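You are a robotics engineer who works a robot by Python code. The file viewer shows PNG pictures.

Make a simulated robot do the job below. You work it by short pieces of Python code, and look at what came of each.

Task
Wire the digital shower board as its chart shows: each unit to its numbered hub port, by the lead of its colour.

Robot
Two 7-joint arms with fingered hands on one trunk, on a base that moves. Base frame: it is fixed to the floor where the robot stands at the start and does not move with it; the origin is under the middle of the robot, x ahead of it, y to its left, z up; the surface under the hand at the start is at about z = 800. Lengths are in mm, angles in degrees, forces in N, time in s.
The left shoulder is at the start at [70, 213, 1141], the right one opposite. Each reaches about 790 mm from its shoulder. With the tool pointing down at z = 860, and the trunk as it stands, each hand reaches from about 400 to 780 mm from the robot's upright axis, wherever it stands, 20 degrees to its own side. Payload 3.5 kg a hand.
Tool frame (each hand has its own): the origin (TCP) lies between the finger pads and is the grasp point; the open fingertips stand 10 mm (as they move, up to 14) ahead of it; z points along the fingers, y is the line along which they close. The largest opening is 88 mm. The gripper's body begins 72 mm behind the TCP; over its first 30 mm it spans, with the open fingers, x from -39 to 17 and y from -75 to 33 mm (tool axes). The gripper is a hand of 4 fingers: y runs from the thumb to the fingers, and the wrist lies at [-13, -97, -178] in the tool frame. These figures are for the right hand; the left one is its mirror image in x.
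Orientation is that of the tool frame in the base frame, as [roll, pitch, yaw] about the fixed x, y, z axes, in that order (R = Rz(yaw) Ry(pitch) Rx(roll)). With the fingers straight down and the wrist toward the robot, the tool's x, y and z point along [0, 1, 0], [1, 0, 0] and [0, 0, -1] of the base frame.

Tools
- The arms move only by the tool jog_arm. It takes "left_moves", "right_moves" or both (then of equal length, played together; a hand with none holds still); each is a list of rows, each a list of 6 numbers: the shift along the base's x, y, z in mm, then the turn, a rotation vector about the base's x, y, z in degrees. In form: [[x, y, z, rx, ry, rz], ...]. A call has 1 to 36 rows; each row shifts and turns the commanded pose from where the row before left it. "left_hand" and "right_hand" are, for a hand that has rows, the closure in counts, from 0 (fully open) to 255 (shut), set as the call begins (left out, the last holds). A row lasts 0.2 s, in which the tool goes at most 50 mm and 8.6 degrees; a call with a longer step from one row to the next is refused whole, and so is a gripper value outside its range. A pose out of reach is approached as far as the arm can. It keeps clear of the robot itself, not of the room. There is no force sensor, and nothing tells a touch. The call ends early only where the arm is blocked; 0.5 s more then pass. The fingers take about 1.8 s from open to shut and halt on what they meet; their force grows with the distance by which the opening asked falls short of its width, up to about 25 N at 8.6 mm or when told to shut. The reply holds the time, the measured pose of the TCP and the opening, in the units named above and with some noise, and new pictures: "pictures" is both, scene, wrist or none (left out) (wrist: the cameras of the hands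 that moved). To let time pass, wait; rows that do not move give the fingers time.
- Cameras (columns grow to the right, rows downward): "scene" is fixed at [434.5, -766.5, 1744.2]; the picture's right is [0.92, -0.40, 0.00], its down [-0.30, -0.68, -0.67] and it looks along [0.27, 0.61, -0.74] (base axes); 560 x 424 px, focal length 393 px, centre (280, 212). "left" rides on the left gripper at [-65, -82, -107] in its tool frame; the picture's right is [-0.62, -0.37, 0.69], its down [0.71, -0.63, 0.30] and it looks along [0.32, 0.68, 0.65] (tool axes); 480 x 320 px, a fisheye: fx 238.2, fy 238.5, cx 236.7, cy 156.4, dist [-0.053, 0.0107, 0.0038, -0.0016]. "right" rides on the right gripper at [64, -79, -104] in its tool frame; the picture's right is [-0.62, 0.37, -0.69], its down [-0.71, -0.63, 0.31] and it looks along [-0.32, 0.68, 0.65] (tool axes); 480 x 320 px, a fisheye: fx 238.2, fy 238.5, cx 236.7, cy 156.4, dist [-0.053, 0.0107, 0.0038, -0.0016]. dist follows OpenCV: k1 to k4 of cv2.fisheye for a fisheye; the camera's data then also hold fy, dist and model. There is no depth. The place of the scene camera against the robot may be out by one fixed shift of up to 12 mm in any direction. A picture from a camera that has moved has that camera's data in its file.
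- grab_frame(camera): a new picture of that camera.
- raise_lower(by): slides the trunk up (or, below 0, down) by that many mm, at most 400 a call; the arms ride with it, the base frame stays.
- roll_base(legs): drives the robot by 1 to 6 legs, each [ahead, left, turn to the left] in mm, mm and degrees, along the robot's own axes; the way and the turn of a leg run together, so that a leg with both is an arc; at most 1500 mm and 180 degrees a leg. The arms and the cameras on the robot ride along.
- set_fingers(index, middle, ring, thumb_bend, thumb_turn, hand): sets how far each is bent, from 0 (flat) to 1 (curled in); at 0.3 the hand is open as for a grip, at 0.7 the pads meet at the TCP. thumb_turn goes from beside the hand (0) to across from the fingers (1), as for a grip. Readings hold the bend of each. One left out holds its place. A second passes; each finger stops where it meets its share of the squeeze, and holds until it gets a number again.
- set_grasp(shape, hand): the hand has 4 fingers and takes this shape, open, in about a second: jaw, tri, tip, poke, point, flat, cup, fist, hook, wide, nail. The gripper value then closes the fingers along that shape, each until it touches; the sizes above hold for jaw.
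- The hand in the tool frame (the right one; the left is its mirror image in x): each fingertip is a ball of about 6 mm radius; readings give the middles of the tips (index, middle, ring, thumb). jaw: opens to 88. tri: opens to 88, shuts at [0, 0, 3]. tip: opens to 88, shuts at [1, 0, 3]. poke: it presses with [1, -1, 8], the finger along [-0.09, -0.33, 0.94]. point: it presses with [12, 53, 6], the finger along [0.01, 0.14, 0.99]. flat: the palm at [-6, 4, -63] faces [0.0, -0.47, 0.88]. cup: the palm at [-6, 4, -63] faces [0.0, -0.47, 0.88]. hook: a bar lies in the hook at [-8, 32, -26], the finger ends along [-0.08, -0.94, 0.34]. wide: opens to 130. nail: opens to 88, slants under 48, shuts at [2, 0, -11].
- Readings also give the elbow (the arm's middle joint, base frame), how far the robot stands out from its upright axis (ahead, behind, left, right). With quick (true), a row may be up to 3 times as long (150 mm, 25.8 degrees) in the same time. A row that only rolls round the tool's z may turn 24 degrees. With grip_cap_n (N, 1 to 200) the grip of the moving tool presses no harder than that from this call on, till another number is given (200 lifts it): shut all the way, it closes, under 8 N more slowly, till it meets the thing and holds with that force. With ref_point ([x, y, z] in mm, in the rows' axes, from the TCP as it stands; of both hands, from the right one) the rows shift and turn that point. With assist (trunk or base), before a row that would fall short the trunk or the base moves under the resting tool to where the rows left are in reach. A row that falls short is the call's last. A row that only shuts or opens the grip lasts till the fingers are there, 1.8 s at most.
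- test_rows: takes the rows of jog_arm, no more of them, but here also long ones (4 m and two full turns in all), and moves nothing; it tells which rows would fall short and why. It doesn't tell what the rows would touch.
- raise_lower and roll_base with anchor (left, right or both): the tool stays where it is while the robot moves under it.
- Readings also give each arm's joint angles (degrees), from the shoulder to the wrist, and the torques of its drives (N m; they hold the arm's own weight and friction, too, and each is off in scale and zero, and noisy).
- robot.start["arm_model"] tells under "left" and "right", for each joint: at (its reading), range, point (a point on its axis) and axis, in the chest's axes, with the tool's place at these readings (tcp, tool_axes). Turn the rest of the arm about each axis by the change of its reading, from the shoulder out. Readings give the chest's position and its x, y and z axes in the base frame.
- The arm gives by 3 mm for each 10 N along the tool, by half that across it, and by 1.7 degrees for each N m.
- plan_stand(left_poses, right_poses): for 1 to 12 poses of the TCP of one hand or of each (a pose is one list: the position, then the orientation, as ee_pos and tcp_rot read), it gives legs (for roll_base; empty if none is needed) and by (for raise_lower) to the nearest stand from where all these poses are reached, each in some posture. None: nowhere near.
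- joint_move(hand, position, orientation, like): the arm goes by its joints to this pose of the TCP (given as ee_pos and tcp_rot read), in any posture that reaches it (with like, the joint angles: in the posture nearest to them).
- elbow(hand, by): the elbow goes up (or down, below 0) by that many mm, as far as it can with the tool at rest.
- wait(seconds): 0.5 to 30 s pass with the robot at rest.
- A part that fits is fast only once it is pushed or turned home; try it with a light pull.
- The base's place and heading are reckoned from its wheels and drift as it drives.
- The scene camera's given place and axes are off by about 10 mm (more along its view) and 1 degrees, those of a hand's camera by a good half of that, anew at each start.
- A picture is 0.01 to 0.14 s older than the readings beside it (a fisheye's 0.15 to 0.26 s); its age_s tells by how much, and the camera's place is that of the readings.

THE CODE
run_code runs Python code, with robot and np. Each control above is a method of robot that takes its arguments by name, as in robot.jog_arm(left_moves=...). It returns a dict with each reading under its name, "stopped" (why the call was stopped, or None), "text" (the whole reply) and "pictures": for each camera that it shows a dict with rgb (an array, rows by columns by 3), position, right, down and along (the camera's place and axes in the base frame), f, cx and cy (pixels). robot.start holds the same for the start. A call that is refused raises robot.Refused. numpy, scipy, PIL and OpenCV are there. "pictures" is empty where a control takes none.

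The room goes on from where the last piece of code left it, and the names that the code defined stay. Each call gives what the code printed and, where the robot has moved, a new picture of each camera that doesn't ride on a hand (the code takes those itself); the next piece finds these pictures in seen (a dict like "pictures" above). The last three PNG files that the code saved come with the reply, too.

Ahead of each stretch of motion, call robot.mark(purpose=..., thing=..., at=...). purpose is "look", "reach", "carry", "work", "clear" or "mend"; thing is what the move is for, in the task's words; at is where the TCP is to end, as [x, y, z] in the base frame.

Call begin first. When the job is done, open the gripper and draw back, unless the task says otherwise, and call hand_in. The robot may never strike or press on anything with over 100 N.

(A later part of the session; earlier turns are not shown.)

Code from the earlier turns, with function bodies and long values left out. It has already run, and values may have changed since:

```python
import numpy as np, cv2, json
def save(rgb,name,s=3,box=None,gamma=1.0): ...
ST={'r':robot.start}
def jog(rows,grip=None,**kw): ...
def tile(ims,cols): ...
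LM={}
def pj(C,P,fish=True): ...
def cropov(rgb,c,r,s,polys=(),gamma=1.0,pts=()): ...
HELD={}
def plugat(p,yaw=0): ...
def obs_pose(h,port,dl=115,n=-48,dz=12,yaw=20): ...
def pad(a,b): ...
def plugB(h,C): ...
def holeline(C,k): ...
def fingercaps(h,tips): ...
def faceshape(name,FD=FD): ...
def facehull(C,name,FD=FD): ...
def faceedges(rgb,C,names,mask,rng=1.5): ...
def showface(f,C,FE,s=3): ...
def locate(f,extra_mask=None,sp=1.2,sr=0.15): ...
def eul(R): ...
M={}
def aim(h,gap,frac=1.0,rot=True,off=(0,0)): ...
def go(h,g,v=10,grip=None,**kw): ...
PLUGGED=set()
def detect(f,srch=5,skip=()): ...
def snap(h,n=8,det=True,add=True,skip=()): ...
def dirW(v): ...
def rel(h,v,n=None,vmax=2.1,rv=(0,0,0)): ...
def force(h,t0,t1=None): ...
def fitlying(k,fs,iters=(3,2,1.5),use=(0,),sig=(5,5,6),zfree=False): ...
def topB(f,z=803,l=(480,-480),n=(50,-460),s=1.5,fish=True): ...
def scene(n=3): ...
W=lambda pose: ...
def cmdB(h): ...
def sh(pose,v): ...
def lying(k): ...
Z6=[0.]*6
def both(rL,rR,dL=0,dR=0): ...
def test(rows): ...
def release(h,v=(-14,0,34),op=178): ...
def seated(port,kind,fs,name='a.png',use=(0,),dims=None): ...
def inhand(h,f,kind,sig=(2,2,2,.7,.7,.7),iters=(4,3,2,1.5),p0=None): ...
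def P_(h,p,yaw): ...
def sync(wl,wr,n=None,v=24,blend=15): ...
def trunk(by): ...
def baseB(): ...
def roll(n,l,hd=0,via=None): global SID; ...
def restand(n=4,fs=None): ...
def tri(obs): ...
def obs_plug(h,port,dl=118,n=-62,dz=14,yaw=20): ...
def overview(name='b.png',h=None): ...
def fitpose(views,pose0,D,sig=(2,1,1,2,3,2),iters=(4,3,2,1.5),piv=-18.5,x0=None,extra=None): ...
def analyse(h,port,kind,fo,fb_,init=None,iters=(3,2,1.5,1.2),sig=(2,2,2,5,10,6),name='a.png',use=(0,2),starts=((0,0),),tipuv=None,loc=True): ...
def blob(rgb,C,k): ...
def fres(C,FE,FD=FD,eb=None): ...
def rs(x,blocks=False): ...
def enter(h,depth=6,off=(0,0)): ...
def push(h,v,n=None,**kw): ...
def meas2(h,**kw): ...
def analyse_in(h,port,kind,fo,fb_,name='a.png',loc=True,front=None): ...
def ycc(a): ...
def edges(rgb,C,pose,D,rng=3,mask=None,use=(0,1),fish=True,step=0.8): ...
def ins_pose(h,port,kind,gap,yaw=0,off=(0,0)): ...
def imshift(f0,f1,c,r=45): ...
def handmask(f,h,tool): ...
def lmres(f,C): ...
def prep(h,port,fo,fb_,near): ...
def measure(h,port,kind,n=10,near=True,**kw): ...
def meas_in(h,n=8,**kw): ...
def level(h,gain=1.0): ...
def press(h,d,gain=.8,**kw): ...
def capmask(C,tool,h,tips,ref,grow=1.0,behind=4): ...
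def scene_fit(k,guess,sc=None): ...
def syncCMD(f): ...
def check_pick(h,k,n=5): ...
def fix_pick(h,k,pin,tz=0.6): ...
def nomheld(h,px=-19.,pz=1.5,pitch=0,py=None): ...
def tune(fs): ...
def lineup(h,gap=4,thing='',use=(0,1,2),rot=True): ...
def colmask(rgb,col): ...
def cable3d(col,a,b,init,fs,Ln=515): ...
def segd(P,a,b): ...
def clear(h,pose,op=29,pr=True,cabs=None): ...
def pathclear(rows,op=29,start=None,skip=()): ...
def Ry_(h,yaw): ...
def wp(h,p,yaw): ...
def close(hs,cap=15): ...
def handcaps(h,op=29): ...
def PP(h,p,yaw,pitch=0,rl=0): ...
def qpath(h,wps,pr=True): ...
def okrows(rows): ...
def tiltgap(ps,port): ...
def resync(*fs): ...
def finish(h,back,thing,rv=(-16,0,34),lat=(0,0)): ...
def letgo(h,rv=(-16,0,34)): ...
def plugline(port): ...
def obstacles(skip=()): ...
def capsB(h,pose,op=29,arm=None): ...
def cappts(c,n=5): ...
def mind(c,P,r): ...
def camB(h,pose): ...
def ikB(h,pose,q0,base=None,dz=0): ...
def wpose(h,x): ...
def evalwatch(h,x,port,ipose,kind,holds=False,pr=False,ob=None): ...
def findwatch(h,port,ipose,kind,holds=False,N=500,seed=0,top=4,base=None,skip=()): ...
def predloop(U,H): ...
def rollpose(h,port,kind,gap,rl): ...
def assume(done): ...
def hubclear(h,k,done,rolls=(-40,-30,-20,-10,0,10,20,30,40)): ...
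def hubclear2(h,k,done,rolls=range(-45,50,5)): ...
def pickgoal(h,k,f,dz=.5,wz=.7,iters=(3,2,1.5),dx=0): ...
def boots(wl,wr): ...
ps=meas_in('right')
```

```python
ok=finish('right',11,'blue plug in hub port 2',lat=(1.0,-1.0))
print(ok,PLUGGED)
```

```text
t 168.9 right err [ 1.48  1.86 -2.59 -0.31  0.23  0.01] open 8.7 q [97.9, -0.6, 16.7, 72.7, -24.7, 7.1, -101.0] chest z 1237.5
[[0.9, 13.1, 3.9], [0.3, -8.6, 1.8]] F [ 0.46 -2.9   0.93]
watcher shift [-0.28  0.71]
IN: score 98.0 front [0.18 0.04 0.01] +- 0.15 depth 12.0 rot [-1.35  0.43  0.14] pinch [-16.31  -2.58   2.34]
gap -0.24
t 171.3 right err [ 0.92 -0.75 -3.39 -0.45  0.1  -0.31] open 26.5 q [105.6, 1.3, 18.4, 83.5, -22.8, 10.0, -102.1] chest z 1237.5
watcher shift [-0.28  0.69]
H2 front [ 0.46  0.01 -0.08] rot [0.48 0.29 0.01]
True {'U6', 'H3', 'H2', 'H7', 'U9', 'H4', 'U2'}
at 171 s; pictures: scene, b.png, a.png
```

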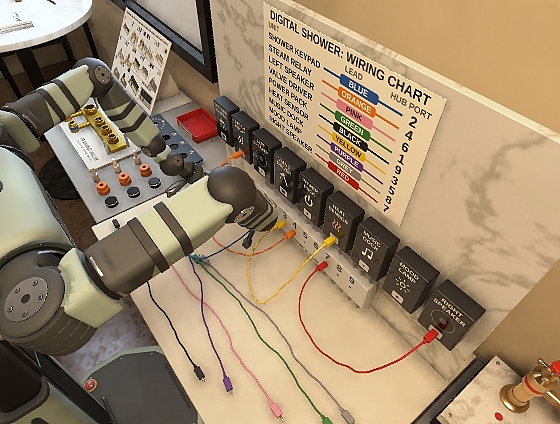

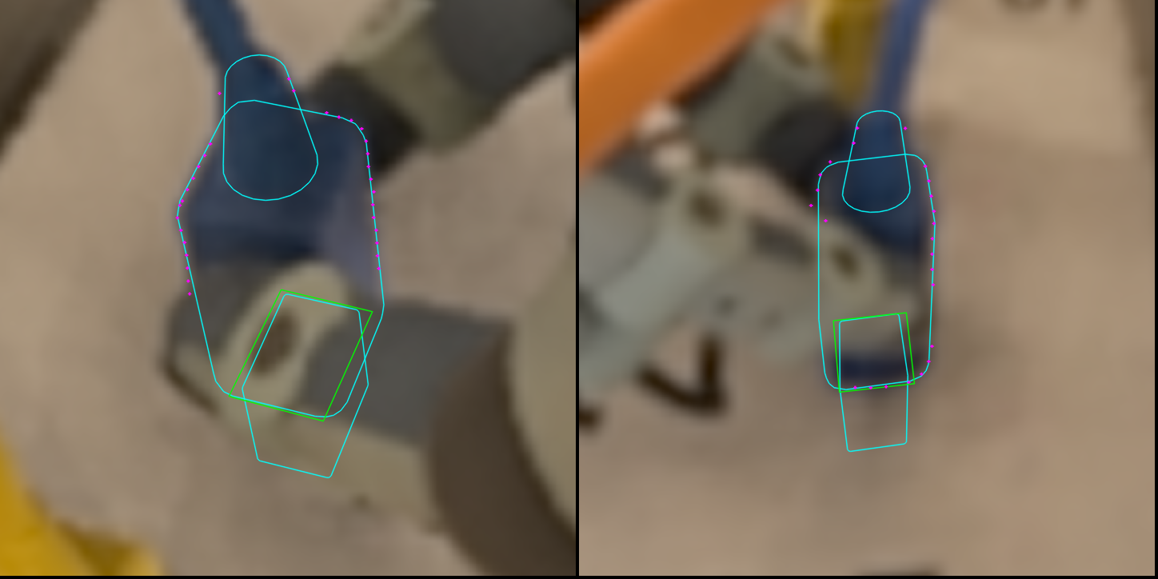

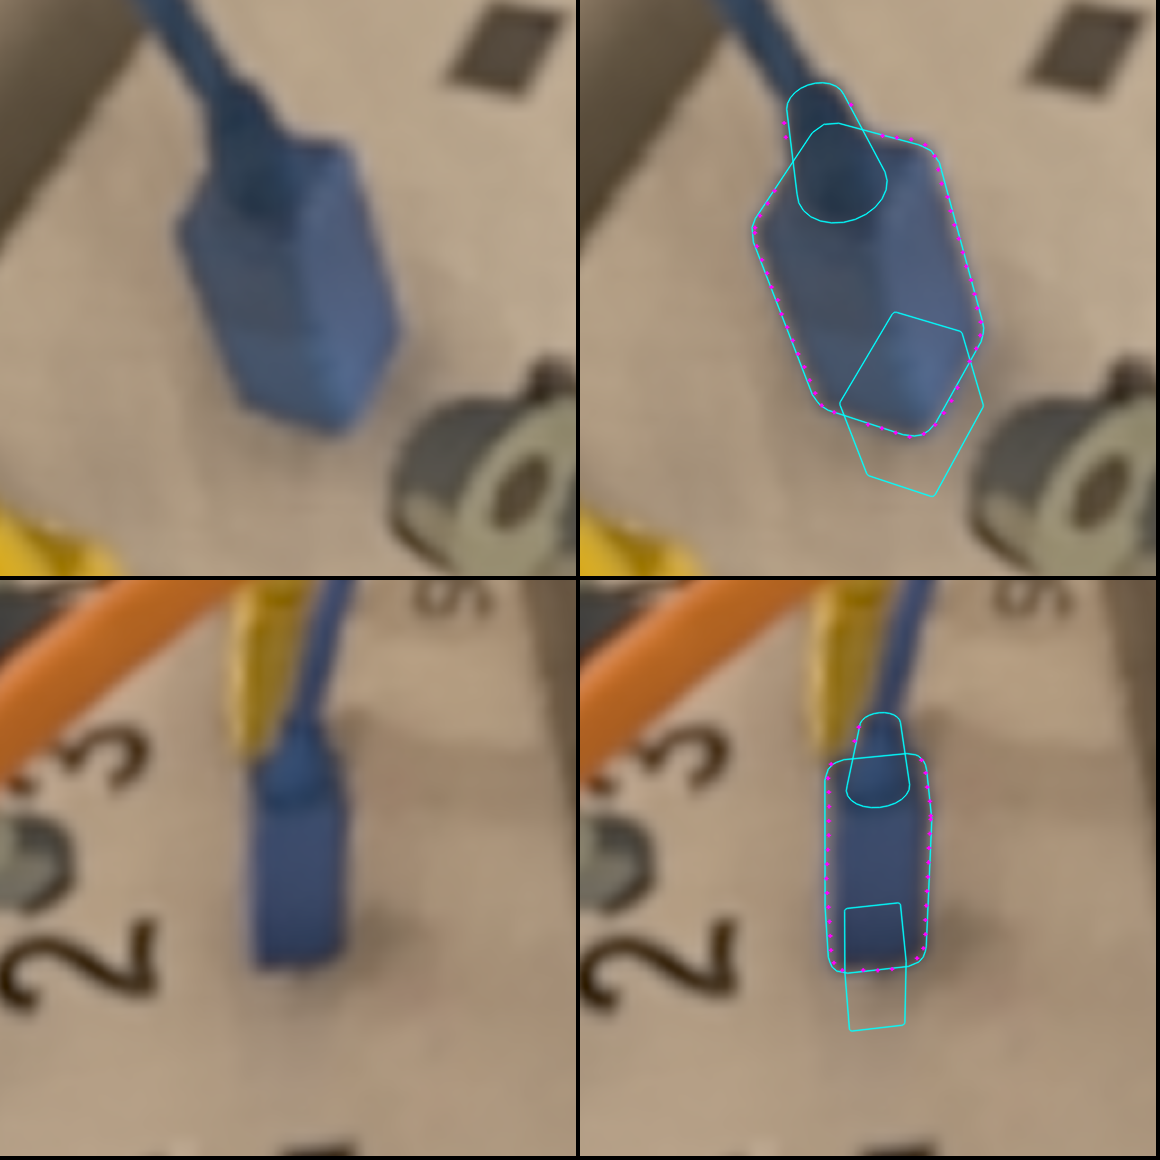

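```python
PL0=set(PLUGGED);fo,fb_=M['last'];syncCMD(fo);syncCMD(fb_)
ip=ins_pose('left','U1','usb',4);XW=findwatch('right','U1',ip,'usb',False,top=5)
print(baseB())
for x in XW[:5]:
    wl=[PP('left',(-75,385,880),20),PP('left',(-60,400,965),8),W(ins_pose('left','U1','usb',14))]
    wr=[wp('right',(-65,150,975),-8),wp('right',(-70,215,1035),-18),W(wpose('right',x))]
    rows=sync(wl,wr,v=34,blend=16);ok=test(rows)
    if ok: break
pathclear(rows,op=27)
```

```text
[ -38.  282. 1026.  -23.    0.    4.] cost 6.5 dist 257 az 38 el 18 | cable 20 hand 32 board 22 table 217 | img 64 los 56 4 41
     ik [116. -20.  44.  74.  25.  15. -64.] 0.0
[ -40.  269. 1025.  -28.   -2.   -1.] cost 6.5 dist 258 az 37 el 18 | cable 20 hand 37 board 22 table 216 | img 49 los 58 3 42
     ik [113. -20.  51.  71.  37.  15. -68.] 0.0
[ -40.  260. 1018.  -31.   -1.   -0.] cost 6.6 dist 258 az 37 el 17 | cable 20 hand 45 board 22 table 209 | img 39 los 57 3 45
     ik [113. -20.  51.  71.  39.  15. -65.] 0.0
[ -41.  247. 1009.  -34.   -1.   -5.] cost 6.7 dist 257 az 37 el 17 | cable 20 hand 54 board 22 table 199 | img 25 los 56 3 45
     ik [109. -20.  55.  66.  47.  15. -69.] 0.1
[ -37.  291. 1056.  -20.   -2.    8.] cost 6.8 dist 264 az 38 el 22 | cable 53 hand 32 board 22 table 246 | img 74 los 59 3 51
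     ik [121. -20.  42.  78.  19.  17. -62.] 0.0
[-623.42  119.63    0.  ]
9 rows: ['every row is in reach']
  left cables {'orange': (0, (17, 10, [-111.0, 287.0, 943.0]))} max n -37 min z 837
  right cables {'orange': (8, (27, 0, [-38.0, 300.0, 989.0]))} max n -22 min z 911
at 171 s; pictures: scene
```

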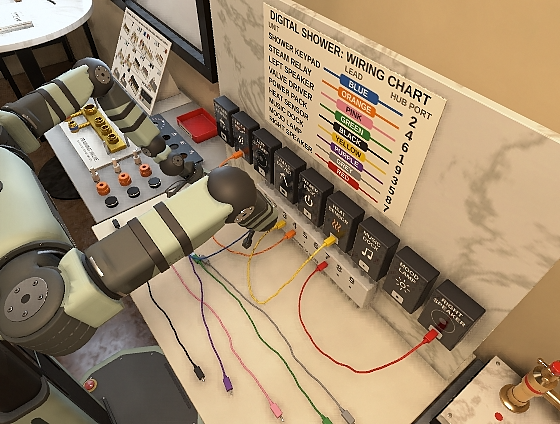

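```python
x=np.array([-45,262,1020,-29,-1,0.]);evalwatch('right',x,'U1',ip,'usb',False,True)
wr=[wp('right',(-65,150,975),-8),wp('right',(-65,215,1025),-22),W(wpose('right',x))]
rows=sync(wl,wr,v=32,blend=16);ok=test(rows);pathclear(rows,op=27)
if ok:
    robot.mark(purpose='carry',thing='blue lead to the shower keypad',at=[float(v) for v in wl[-1][0]])
    r=jog(rows)
    ps=measure('left','U1','usb',near=False,starts=[(0,0),(6,0),(-4,0)],use=(0,1,2))
    overview(h='left')
```

```text
[ -45.  262. 1020.  -29.   -1.    0.] cost 6.8 dist 264 az 37 el 17 | cable 20 hand 44 board 27 table 211 | img 46 los 57 3 42
9 rows: ['every row is in reach']
  left cables {'orange': (0, (17, 10, [-111.0, 287.0, 943.0]))} max n -37 min z 836
  right cables {'orange': (8, (26, 0, [-38.0, 300.0, 989.0]))} max n -28 min z 910
t 174.0 left err [-0.18 -0.73 -3.92 -0.17  0.37  0.35] open 12.1 q [124.3, 40.9, 7.5, 89.7, -22.5, -22.9, -124.5] chest z 1239.6
t 174.0 right err [-0.58  2.23  4.7   0.46  0.17  0.32] open 26.5 q [114.8, -19.0, 50.7, 75.0, 37.2, 17.0, -64.2] chest z 1239.6
  start 0 0 score 106.5 [-14.35   1.42  -1.23] [ 1.83 -2.65  0.44]
  start 6 0 score 106.4 [-14.4    1.42  -1.27] [ 1.91 -2.58  0.49]
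  start -4 0 score 106.5 [-14.35   1.42  -1.23] [ 1.8  -2.65  0.44]
cams [-0.28  1.38  0.9  -0.1  -0.13 -0.1 ] 6 102 [ 0.87 -1.3  -1.14 -0.15 -0.1  -0.17] 4 283
change [ 0.31  0.51  0.4   1.98 -2.93  0.2 ] score 106.0 | TIP [-14.35   1.42  -1.23] front [-26.14   1.34  -1.77] rot [ 1.8  -2.65  0.44] pinch [-18.74   0.54   1.4 ]
at 174 s; pictures: scene, a.png, b.png
```

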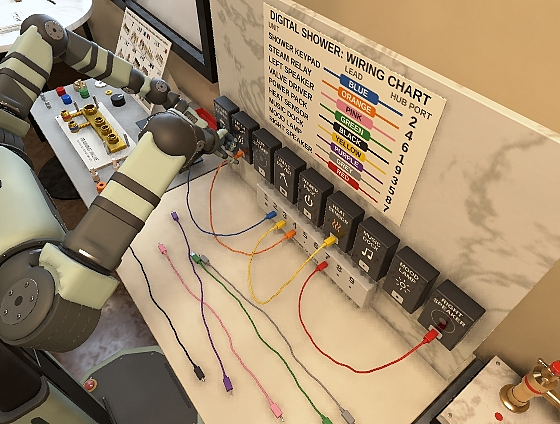

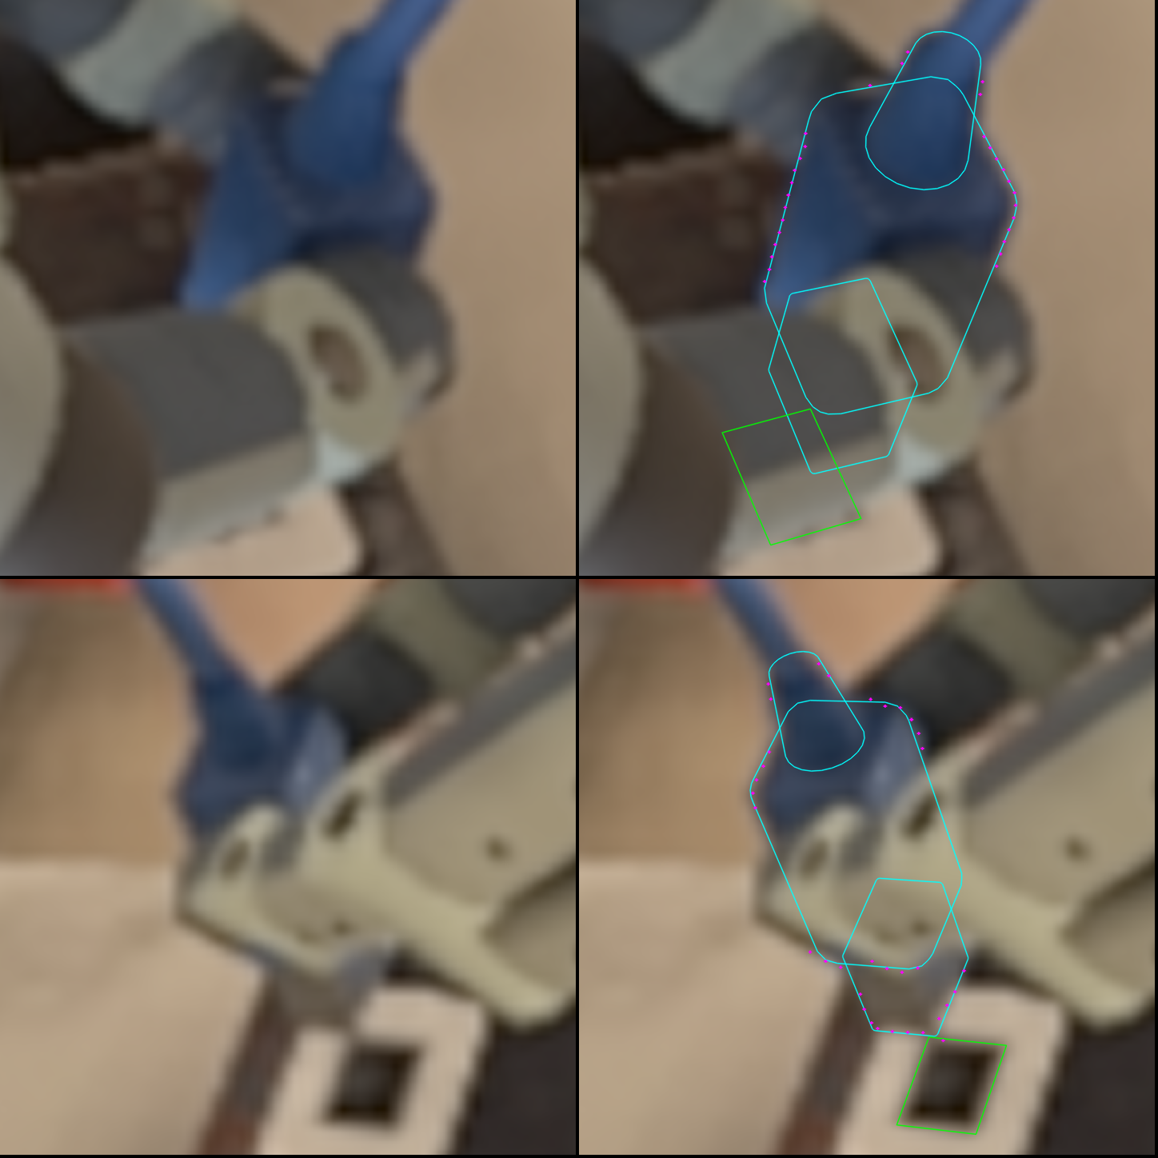

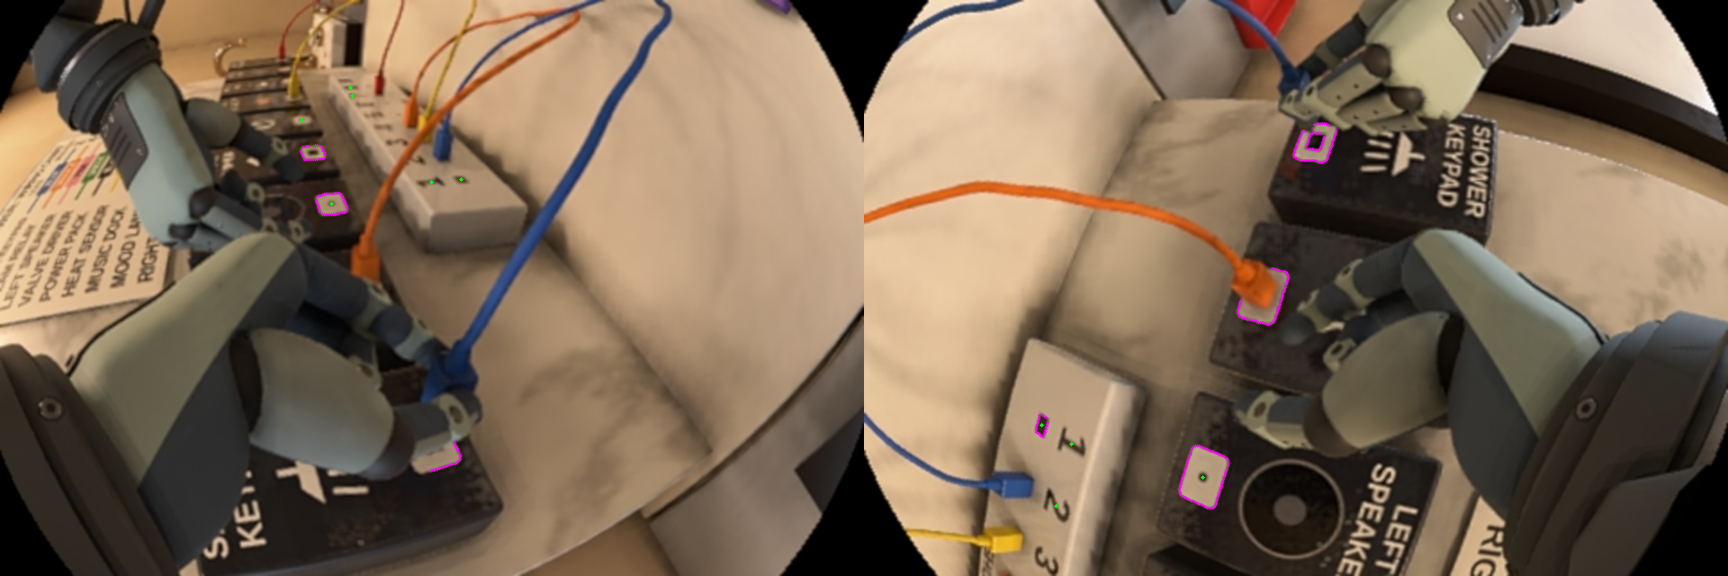

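```python
ps=lineup('left',4,'blue lead into the shower keypad')
sc=scene(5);save(topB(sc,fish=False),'c.png',1)
```

```text
t 175.2 left err [-0.18 -0.1  -4.53 -0.16  0.1   0.07] open 12.1 q [121.0, 40.3, 10.3, 83.9, -23.2, -28.2, -120.9] chest z 1239.6
cams [-0.61  0.31  0.24  0.02 -0.22  0.01] 4 101 [ 0.46 -1.54 -1.08 -0.2  -0.08 -0.08] 4 246
change [ 0.19 -0.2  -0.15  0.01 -0.69  0.48] score 107.0 | TIP [-3.99 -0.48 -0.83] front [-15.79  -0.55  -1.05] rot [ 0.07 -1.06  0.33] pinch [-18.9    0.74   1.55]
at 175 s; pictures: scene, a.png, c.png
```

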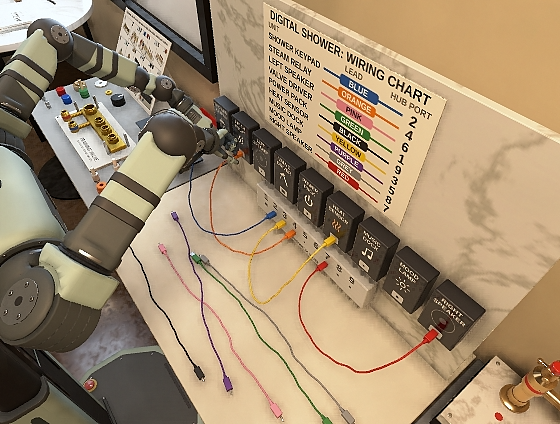

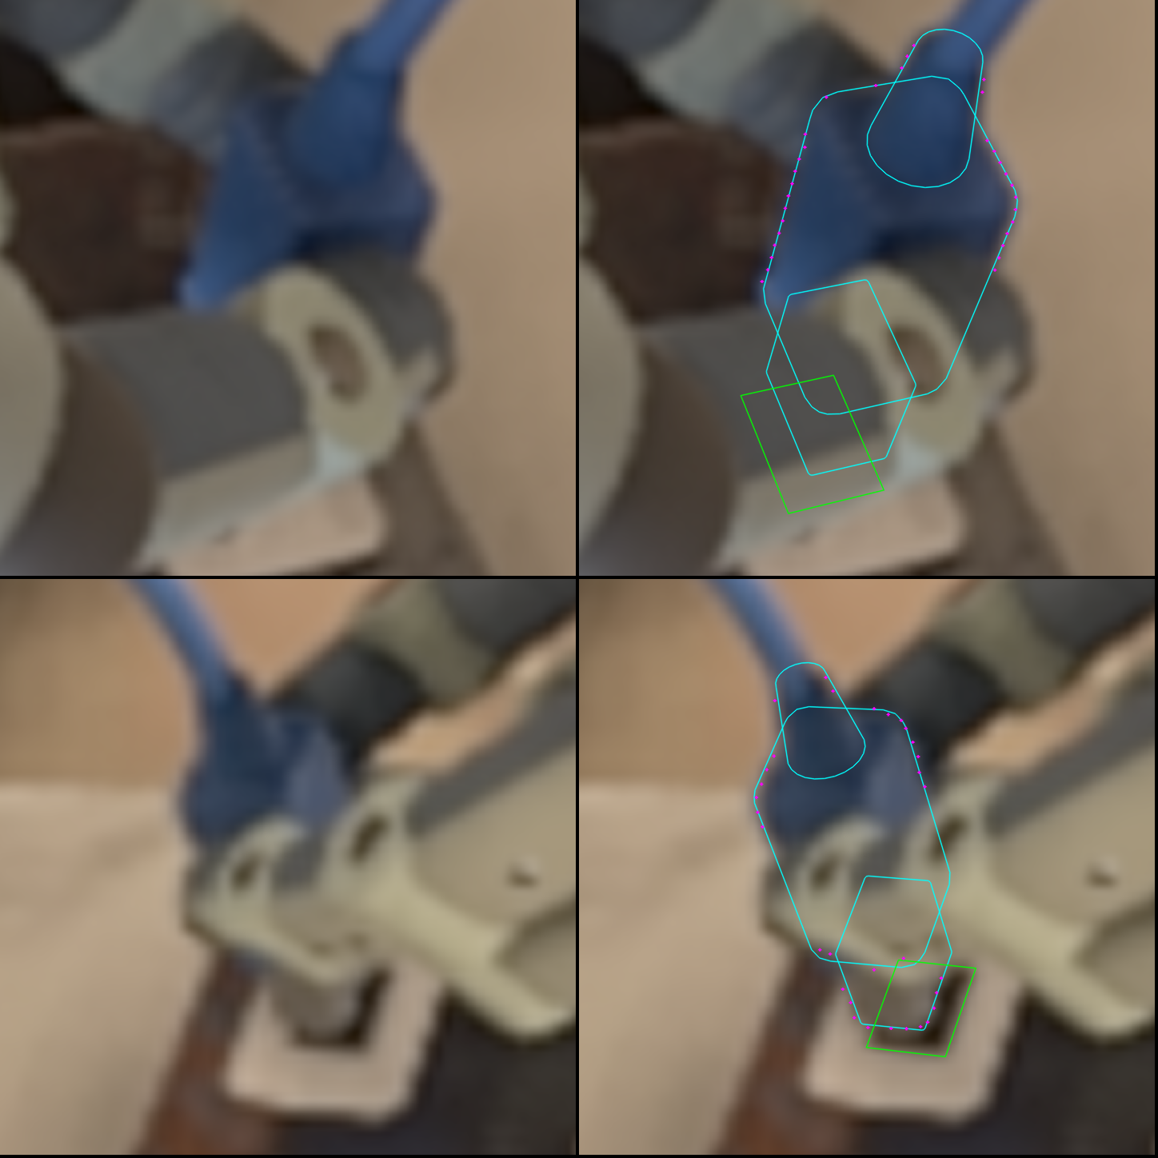

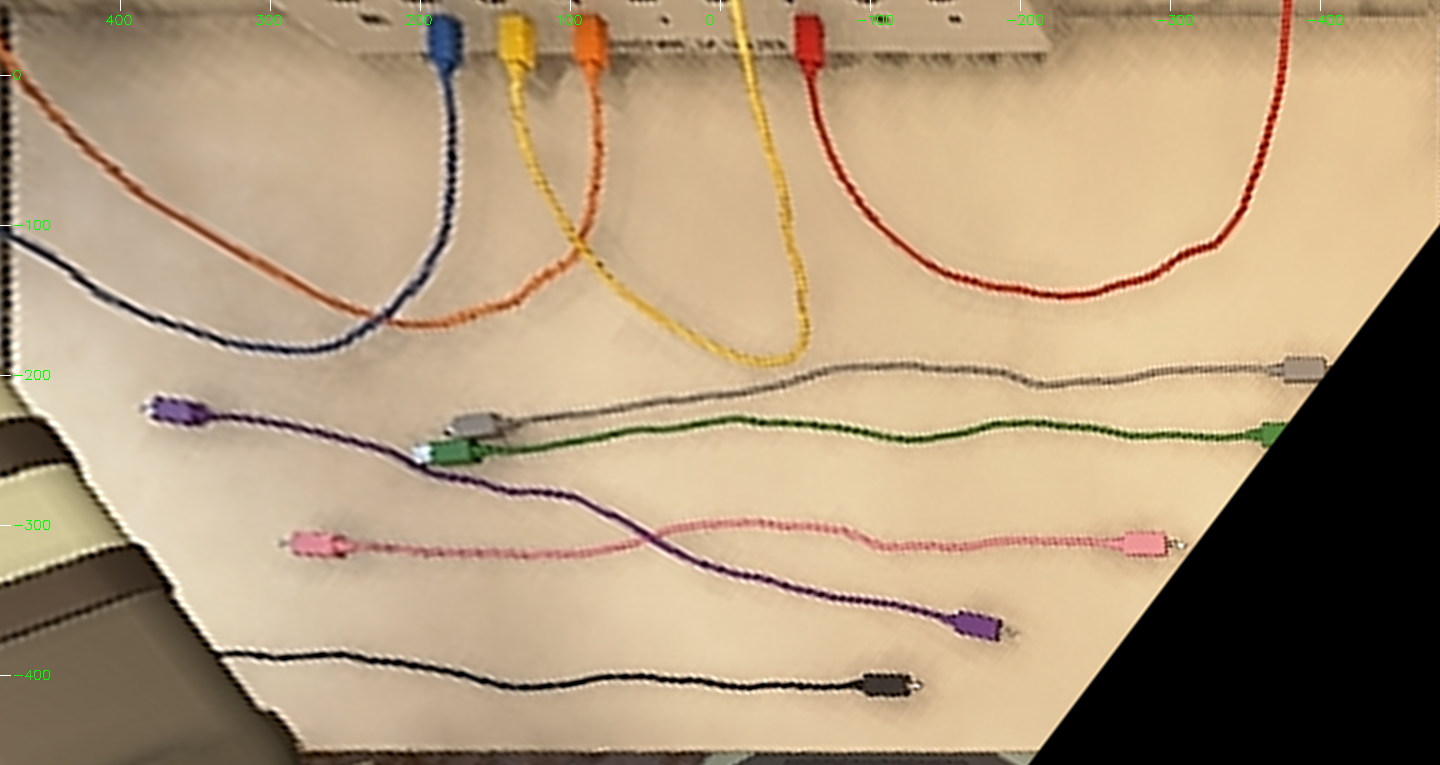

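```python
r=enter('left',8,off=(0,.2))
ps=measure('left','U1','usb',iters=(2,1.5,1.2),sig=(2,1,1,3,3,2),use=(0,2))
```

```text
t 177.1 left err [-0.4   0.6  -2.56 -0.09 -0.19  0.27] open 11.6 q [119.1, 39.4, 12.0, 80.0, -23.5, -29.8, -119.3] chest z 1239.5
[[-10.6, 9.2, 2.2], [-2.6, -11.7, 2.2]] F [-0.92 -2.18 -2.34]
cams [ 0.57  0.14 -0.84 -0.04  0.06  0.03] 2 54 [-0.1  -1.92 -0.38 -0.18 -0.12 -0.05] 4 234
change [-1.88  0.35 -0.81  4.04  2.55 -0.29] score 56.0 | TIP [ 7.24  0.9  -1.11] front [-4.56  0.83 -0.8 ] rot [4.05 1.49 0.29] pinch [-17.12   0.57   2.39]
at 178 s; pictures: scene, a.png
```

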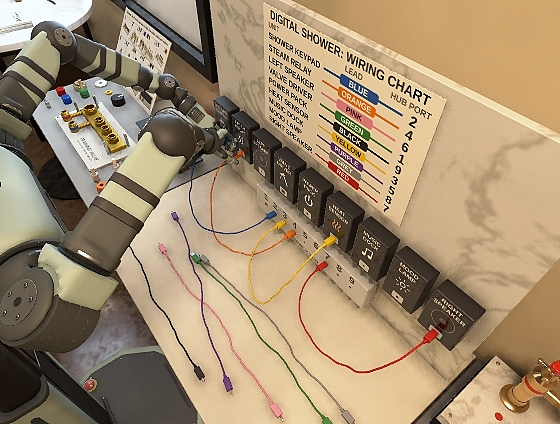

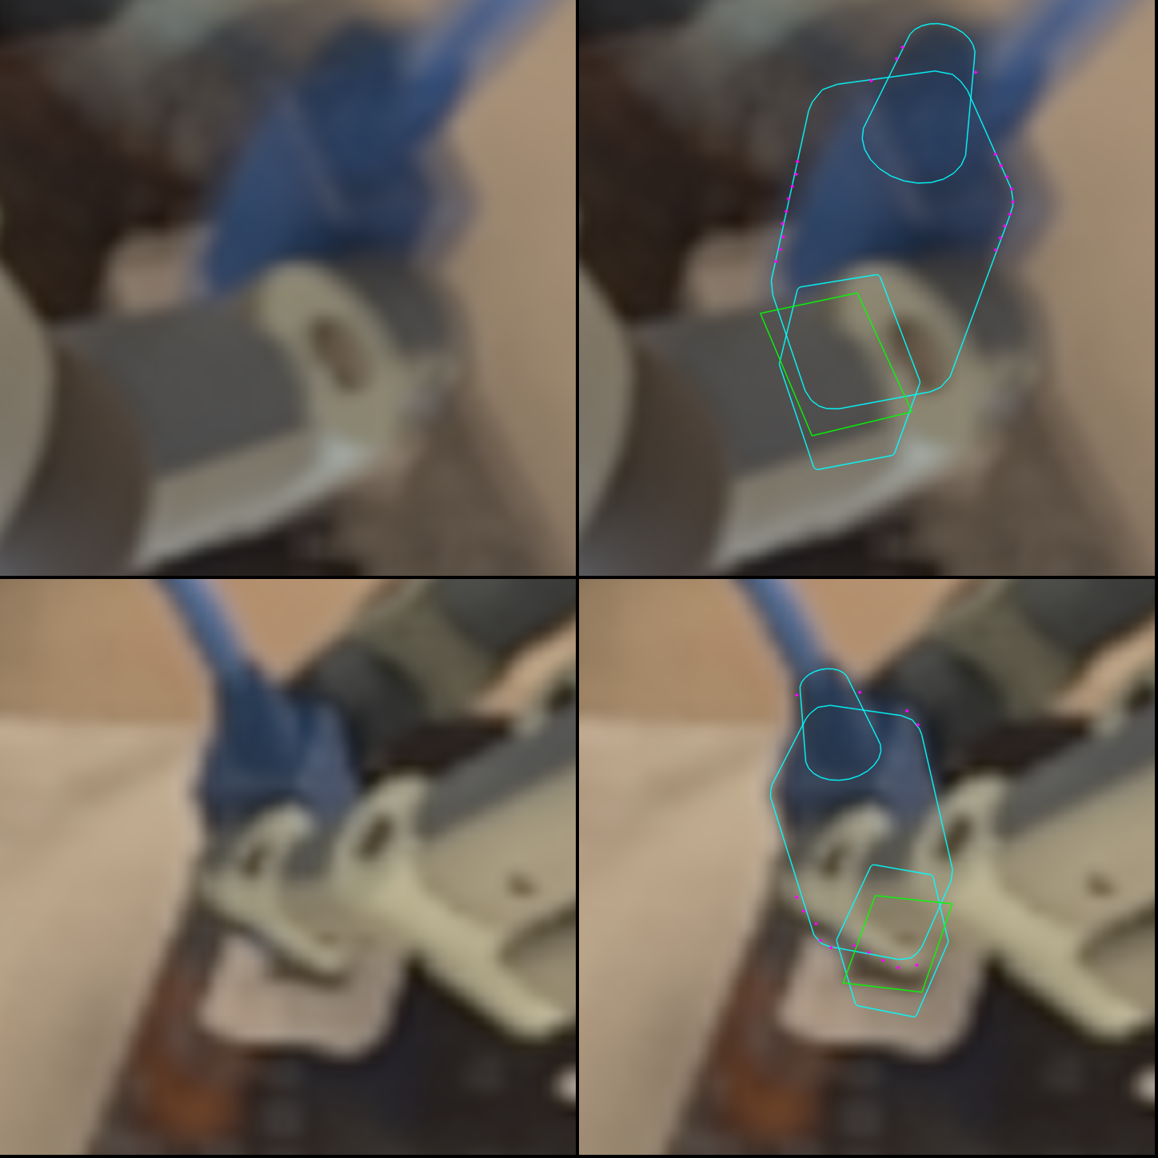

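```python
rr=robot.grab_frame(camera='left');print(rr['text'][:600])
fo=snap('left',8,skip=('U1',),add=False);fb_=snap('right',8,skip=('U1',),add=False)
save(tile([cropov(fo['rgb'],pj(fo['C'],LM['U1']+[-18,0,0]),55,7,gamma=.7),cropov(fb_['rgb'],pj(fb_['C'],LM['U1']+[-15,0,0]),38,10,gamma=.7)],2),'a.png',1)
print(ST['r']['text'][:1500])
```

```text
taken
t: 177.1
left_ee_pos: [680.6, 203.5, 994.5]
left_tcp_rot: [177.7, -32.5, 13.3]
left_opening: 11.6
left_shape: tip
left_bend: [0.67, 1.0, 1.0, 0.64, 1.0]
left_fingertips: [[-10.6, 9.2, 2.2], [6.9, -2.7, -49.6], [20.6, -3.8, -54.8], [-2.6, -11.7, 2.2]]
left_joint angles: [119.1, 39.4, 12.0, 80.0, -23.5, -29.8, -119.3]
left_joint torques: [10.85, -3.75, 4.23, -1.11, -1.01, -0.31, -0.06]
left_elbow: [343.8, 248.5, 1328.1]
right_ee_pos: [689.0, 65.4, 1024.9]
right_tcp_rot: [179.4, 38.7, 163.1]
right_opening: 26.5
right_shape: tip
right_bend: [0.57, 0.93, 0.95, 0.59, 1.0]
right_fingertips: [[-0.2, 20.0, 2.9], [-7.5, -2.4, -38.8], [-20.7, -6.5, -47.4], [0.1, -19.9, 3.0]]
right_joint angles: [114.8, -18.9, 50.7, 75.0, 37.1, 17.0, -64.2]
right_joint torques: [13.27, 3.4, 3.23, -3.35, -0.25, 0.64, 0.07]
right_elbow: [487.7, -225.0, 1339.3]
left joints allow a turn about the tool's z of: [120.0, -120.0]
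trunk travel left (down, up): [-803.0, 37.0]
robot x, y, heading: [154.4, -198.2, 12.2]
stands out: [620.0, 265.0, 468.0, 278.0]
chest position: [153.0, -193.3, 1239.5]
chest axes: [[0.9772, 0.2122, -0.0032], [-0.2122, 0.9772, -0.0022], [0.0027, 0.0028, 1.0]]
at 178 s; pictures: a.png
```

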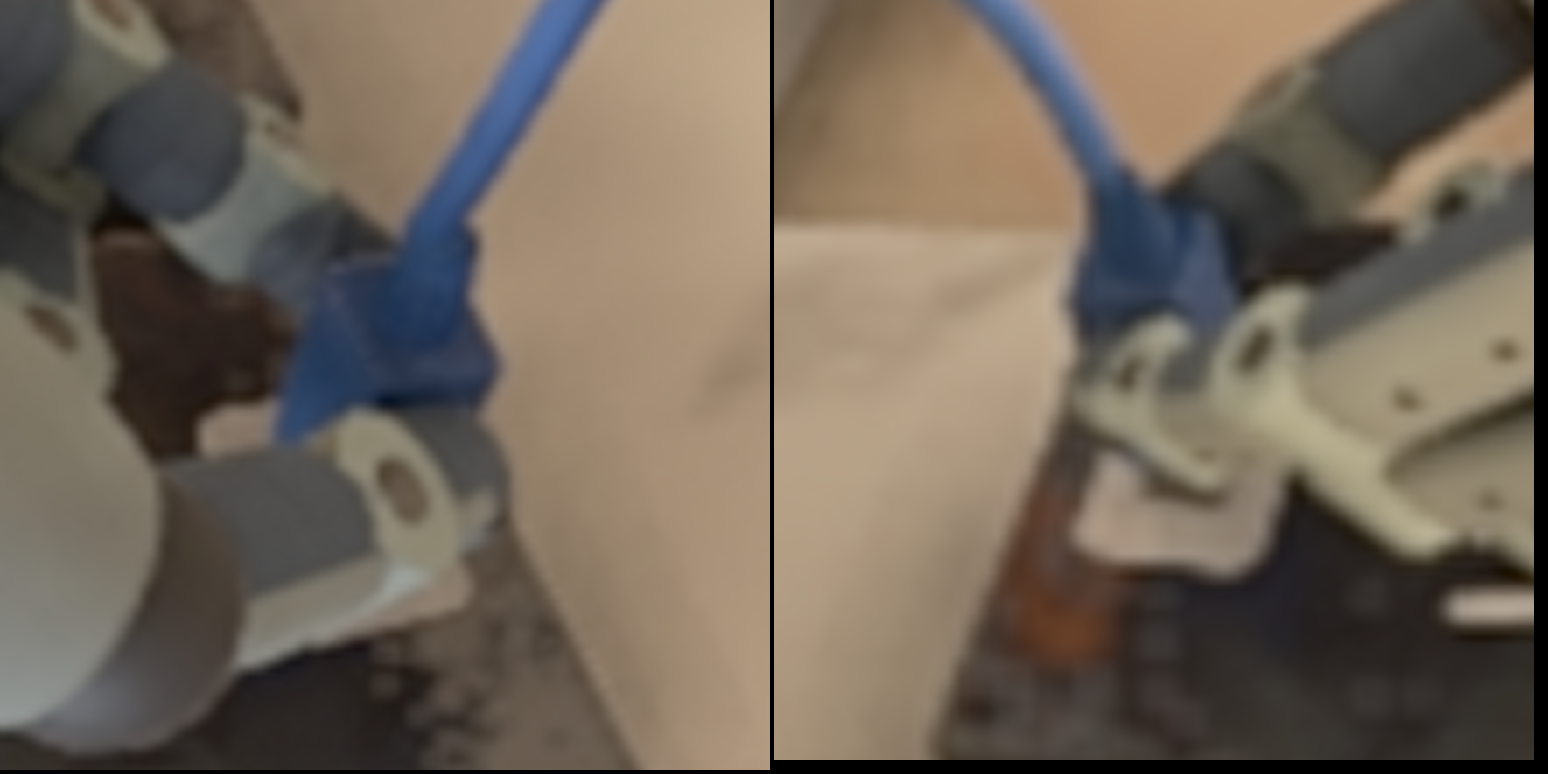

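```python
rr=robot.test_rows(left_moves=[Z6]);print(rr['text'][:900]);print(rr.keys())
if 'left_fingertips' in rr: ST['r']['left_fingertips']=rr['left_fingertips']
else: ST['r']['left_fingertips'][0]=[-1,11.5,3.5]
HELD['left']=nomheld('left',-18,1.6,pitch=-1,py=.7)
ps=measure('left','U1','usb',iters=(3,2,1.5,1.2),sig=(2,1,1,3,4,3),use=(0,2))
```

```text
every row is in reach
left fingertips at the last pose, as now bent (base frame): [[684.0, 194.0, 992.0], [661.0, 202.0, 1039.0], [668.0, 206.0, 1052.0], [679.0, 214.0, 992.0]]
dict_keys(['stopped', 'text', 'every row is in reach', 'left fingertips at the last pose, as now bent (base frame)', 'pictures'])
cams [-2.11  0.16 -1.54 -0.04  0.04 -0.2 ] 4 69 [-0.11 -1.94 -0.38 -0.19 -0.11 -0.03] 4 220
change [-0.04  0.87 -0.2   1.9  -6.64 -0.88] score 80.0 | TIP [5.3  0.59 0.74] front [-6.49  0.84  0.3 ] rot [-0.13 -2.14 -1.24] pinch [-17.75  -0.1    1.73]
at 178 s; pictures: scene, a.png
```

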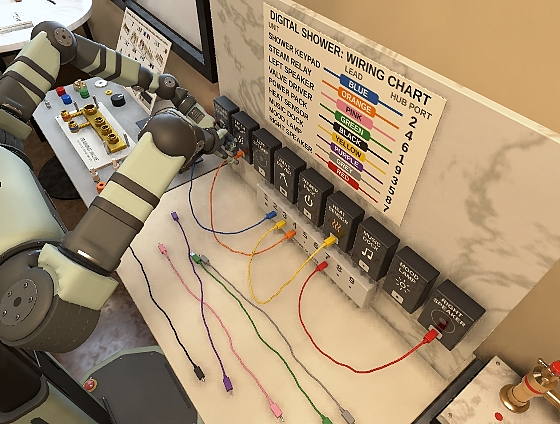

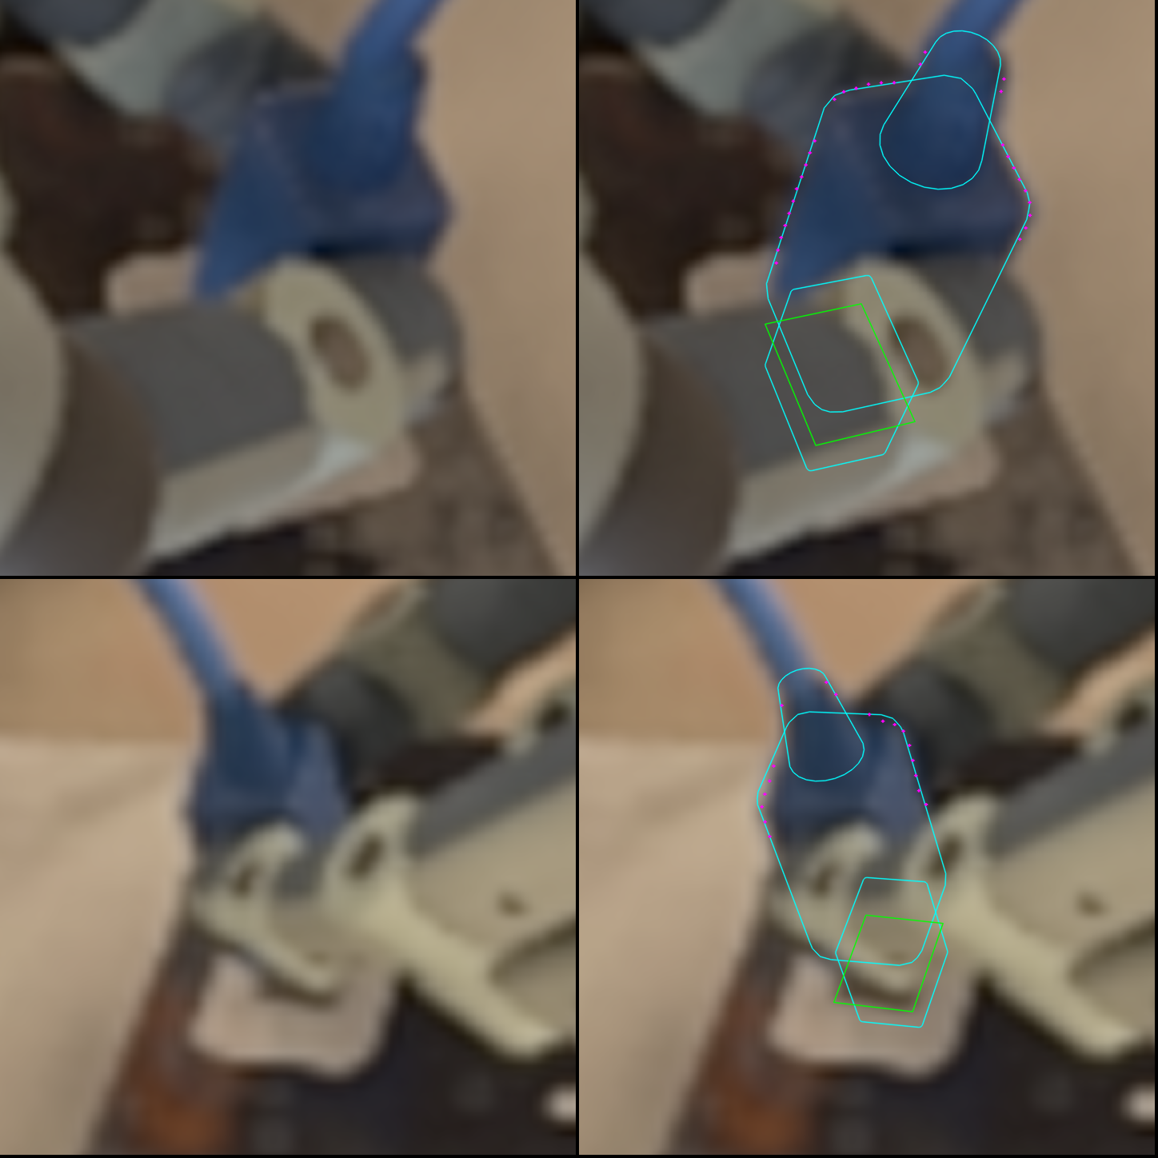

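```python
r=push('left',[11.5,0.2,1.2],n=5)
ps=meas_in('left');print('gap',tiltgap(ps,'U1'))
```

```text
t 179.3 left err [-8.3  -1.63 -5.06 -0.23  0.8  -0.18] open 10.8 q [117.0, 38.4, 13.3, 76.6, -23.6, -32.2, -117.8] chest z 1239.1
[[-0.9, 10.2, 2.8], [-3.9, -11.2, 2.3]] F [16.49  1.49 -0.5 ]
IN: score 108.0 front [-5.02 -0.15  0.3 ] +- 0.12 depth 6.8 rot [-1.48 -0.83  2.7 ] pinch [-14.06   0.52   2.86]
gap 4.6046942787397285
at 179 s; pictures: scene, a.png
```

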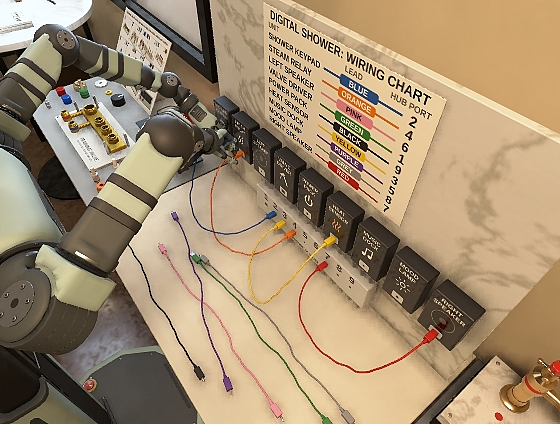

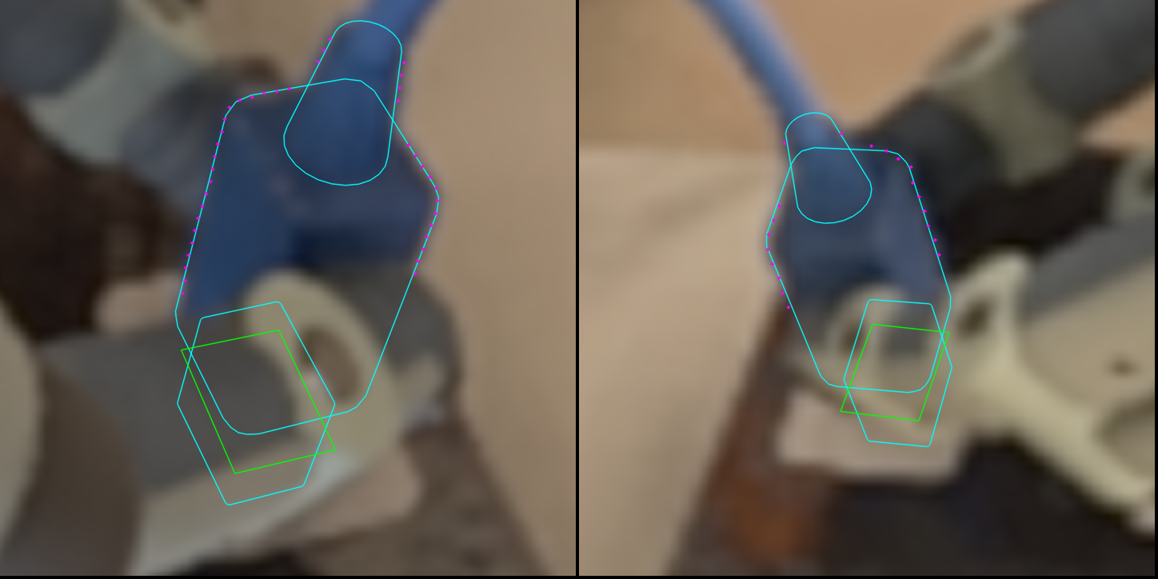

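```python
r=push('left',[2,2.0,0],n=3)
ps=meas_in('left');print('gap',tiltgap(ps,'U1'))
```

```text
t 180.4 left err [-6.23 -2.91 -3.36 -0.27  0.59 -0.13] open 10.8 q [116.6, 38.4, 13.6, 75.7, -23.8, -32.6, -117.6] chest z 1239.4
[[-1.1, 10.8, 3.2], [-2.9, -11.0, 1.4]] F [12.71  2.57  1.01]
IN: score 103.0 front [-0.71 -0.03  0.01] +- 0.13 depth 11.1 rot [-2.02 -0.29  3.04] pinch [-14.15   1.45   2.81]
gap 0.3122526596081703
at 180 s; pictures: scene, a.png
```

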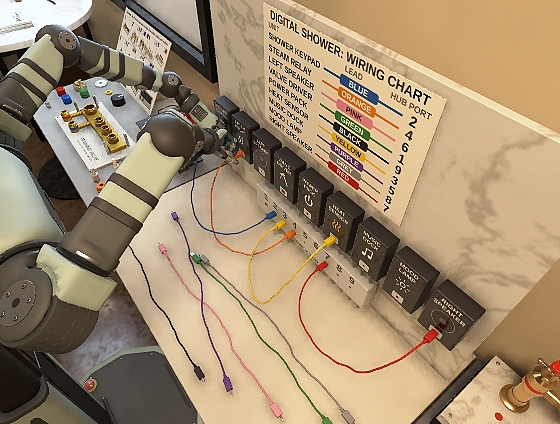

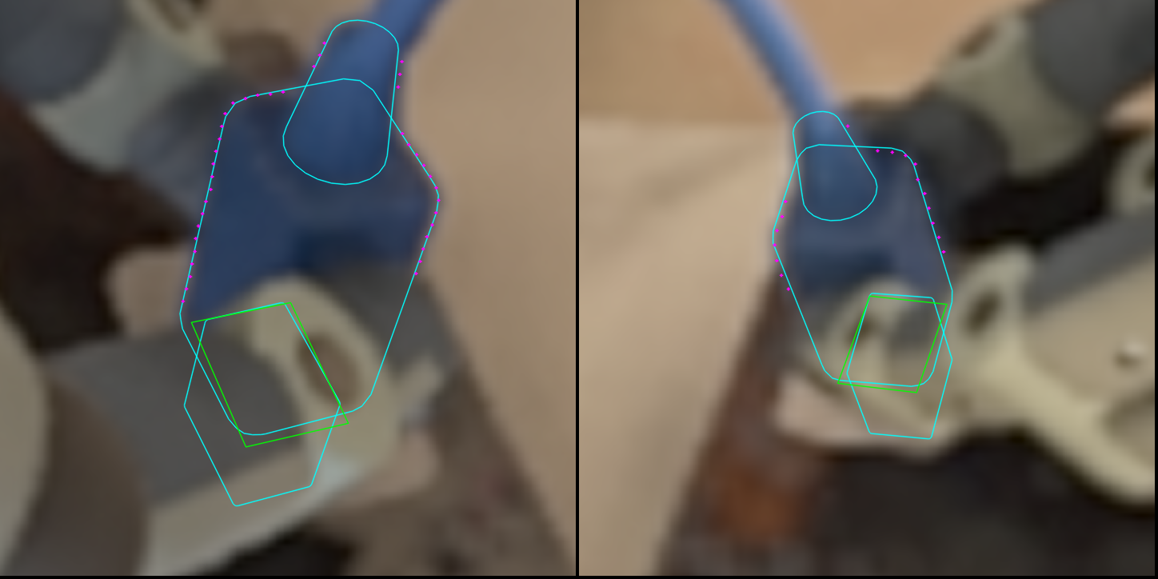

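```python
r=push('left',[2.5,1.0,0],n=2)
ps=meas_in('left',front=0);g=tiltgap(ps,'U1');print('gap',g)
if g<0.45:
    ok=finish('left',11.5,'blue plug in the shower keypad',lat=(-2.5,-0.5));print(ok,PLUGGED)
```

```text
t 181.1 left err [-7.37 -3.81 -4.46 -0.31  0.79 -0.23] open 11.3 q [115.9, 38.4, 14.0, 74.7, -24.0, -33.2, -117.4] chest z 1239.3
[[-1.1, 10.8, 3.2], [-3.0, -9.3, 2.4]] F [16.75  2.99 -0.5 ]
IN: score 99.0 front [-0.13  0.04  0.04] +- 0.13 depth 11.7 rot [-2.05 -0.13  0.23] pinch [-14.6    2.02   3.05]
gap 0.0913670095749251
t 182.2 left err [-0.45 -0.04 -4.26 -0.24  0.08  0.21] open 11.5 q [118.0, 39.1, 12.5, 78.1, -24.0, -30.9, -118.5] chest z 1240.4
[[-1.9, 11.3, 3.4], [-1.0, -11.4, 1.7]] F [1.55 1.68 0.55]
IN: score 87.0 front [-0.46  0.07  0.06] +- 0.15 depth 11.3 rot [-2.39  0.06 -0.42] pinch [-16.53   1.94   2.82]
gap 0.4
t 184.8 left err [ 0.98  0.14 -2.96 -0.16  0.1   0.27] open 27.7 q [127.5, 40.0, 8.2, 85.7, -22.2, -30.6, -118.5] chest z 1240.4
U1 front [0.02 0.18 0.04] rot [ 0.12  0.19 -0.58]
True {'U6', 'U1', 'H3', 'H2', 'H7', 'U9', 'H4', 'U2'}
at 185 s; pictures: scene, b.png, a.png
```

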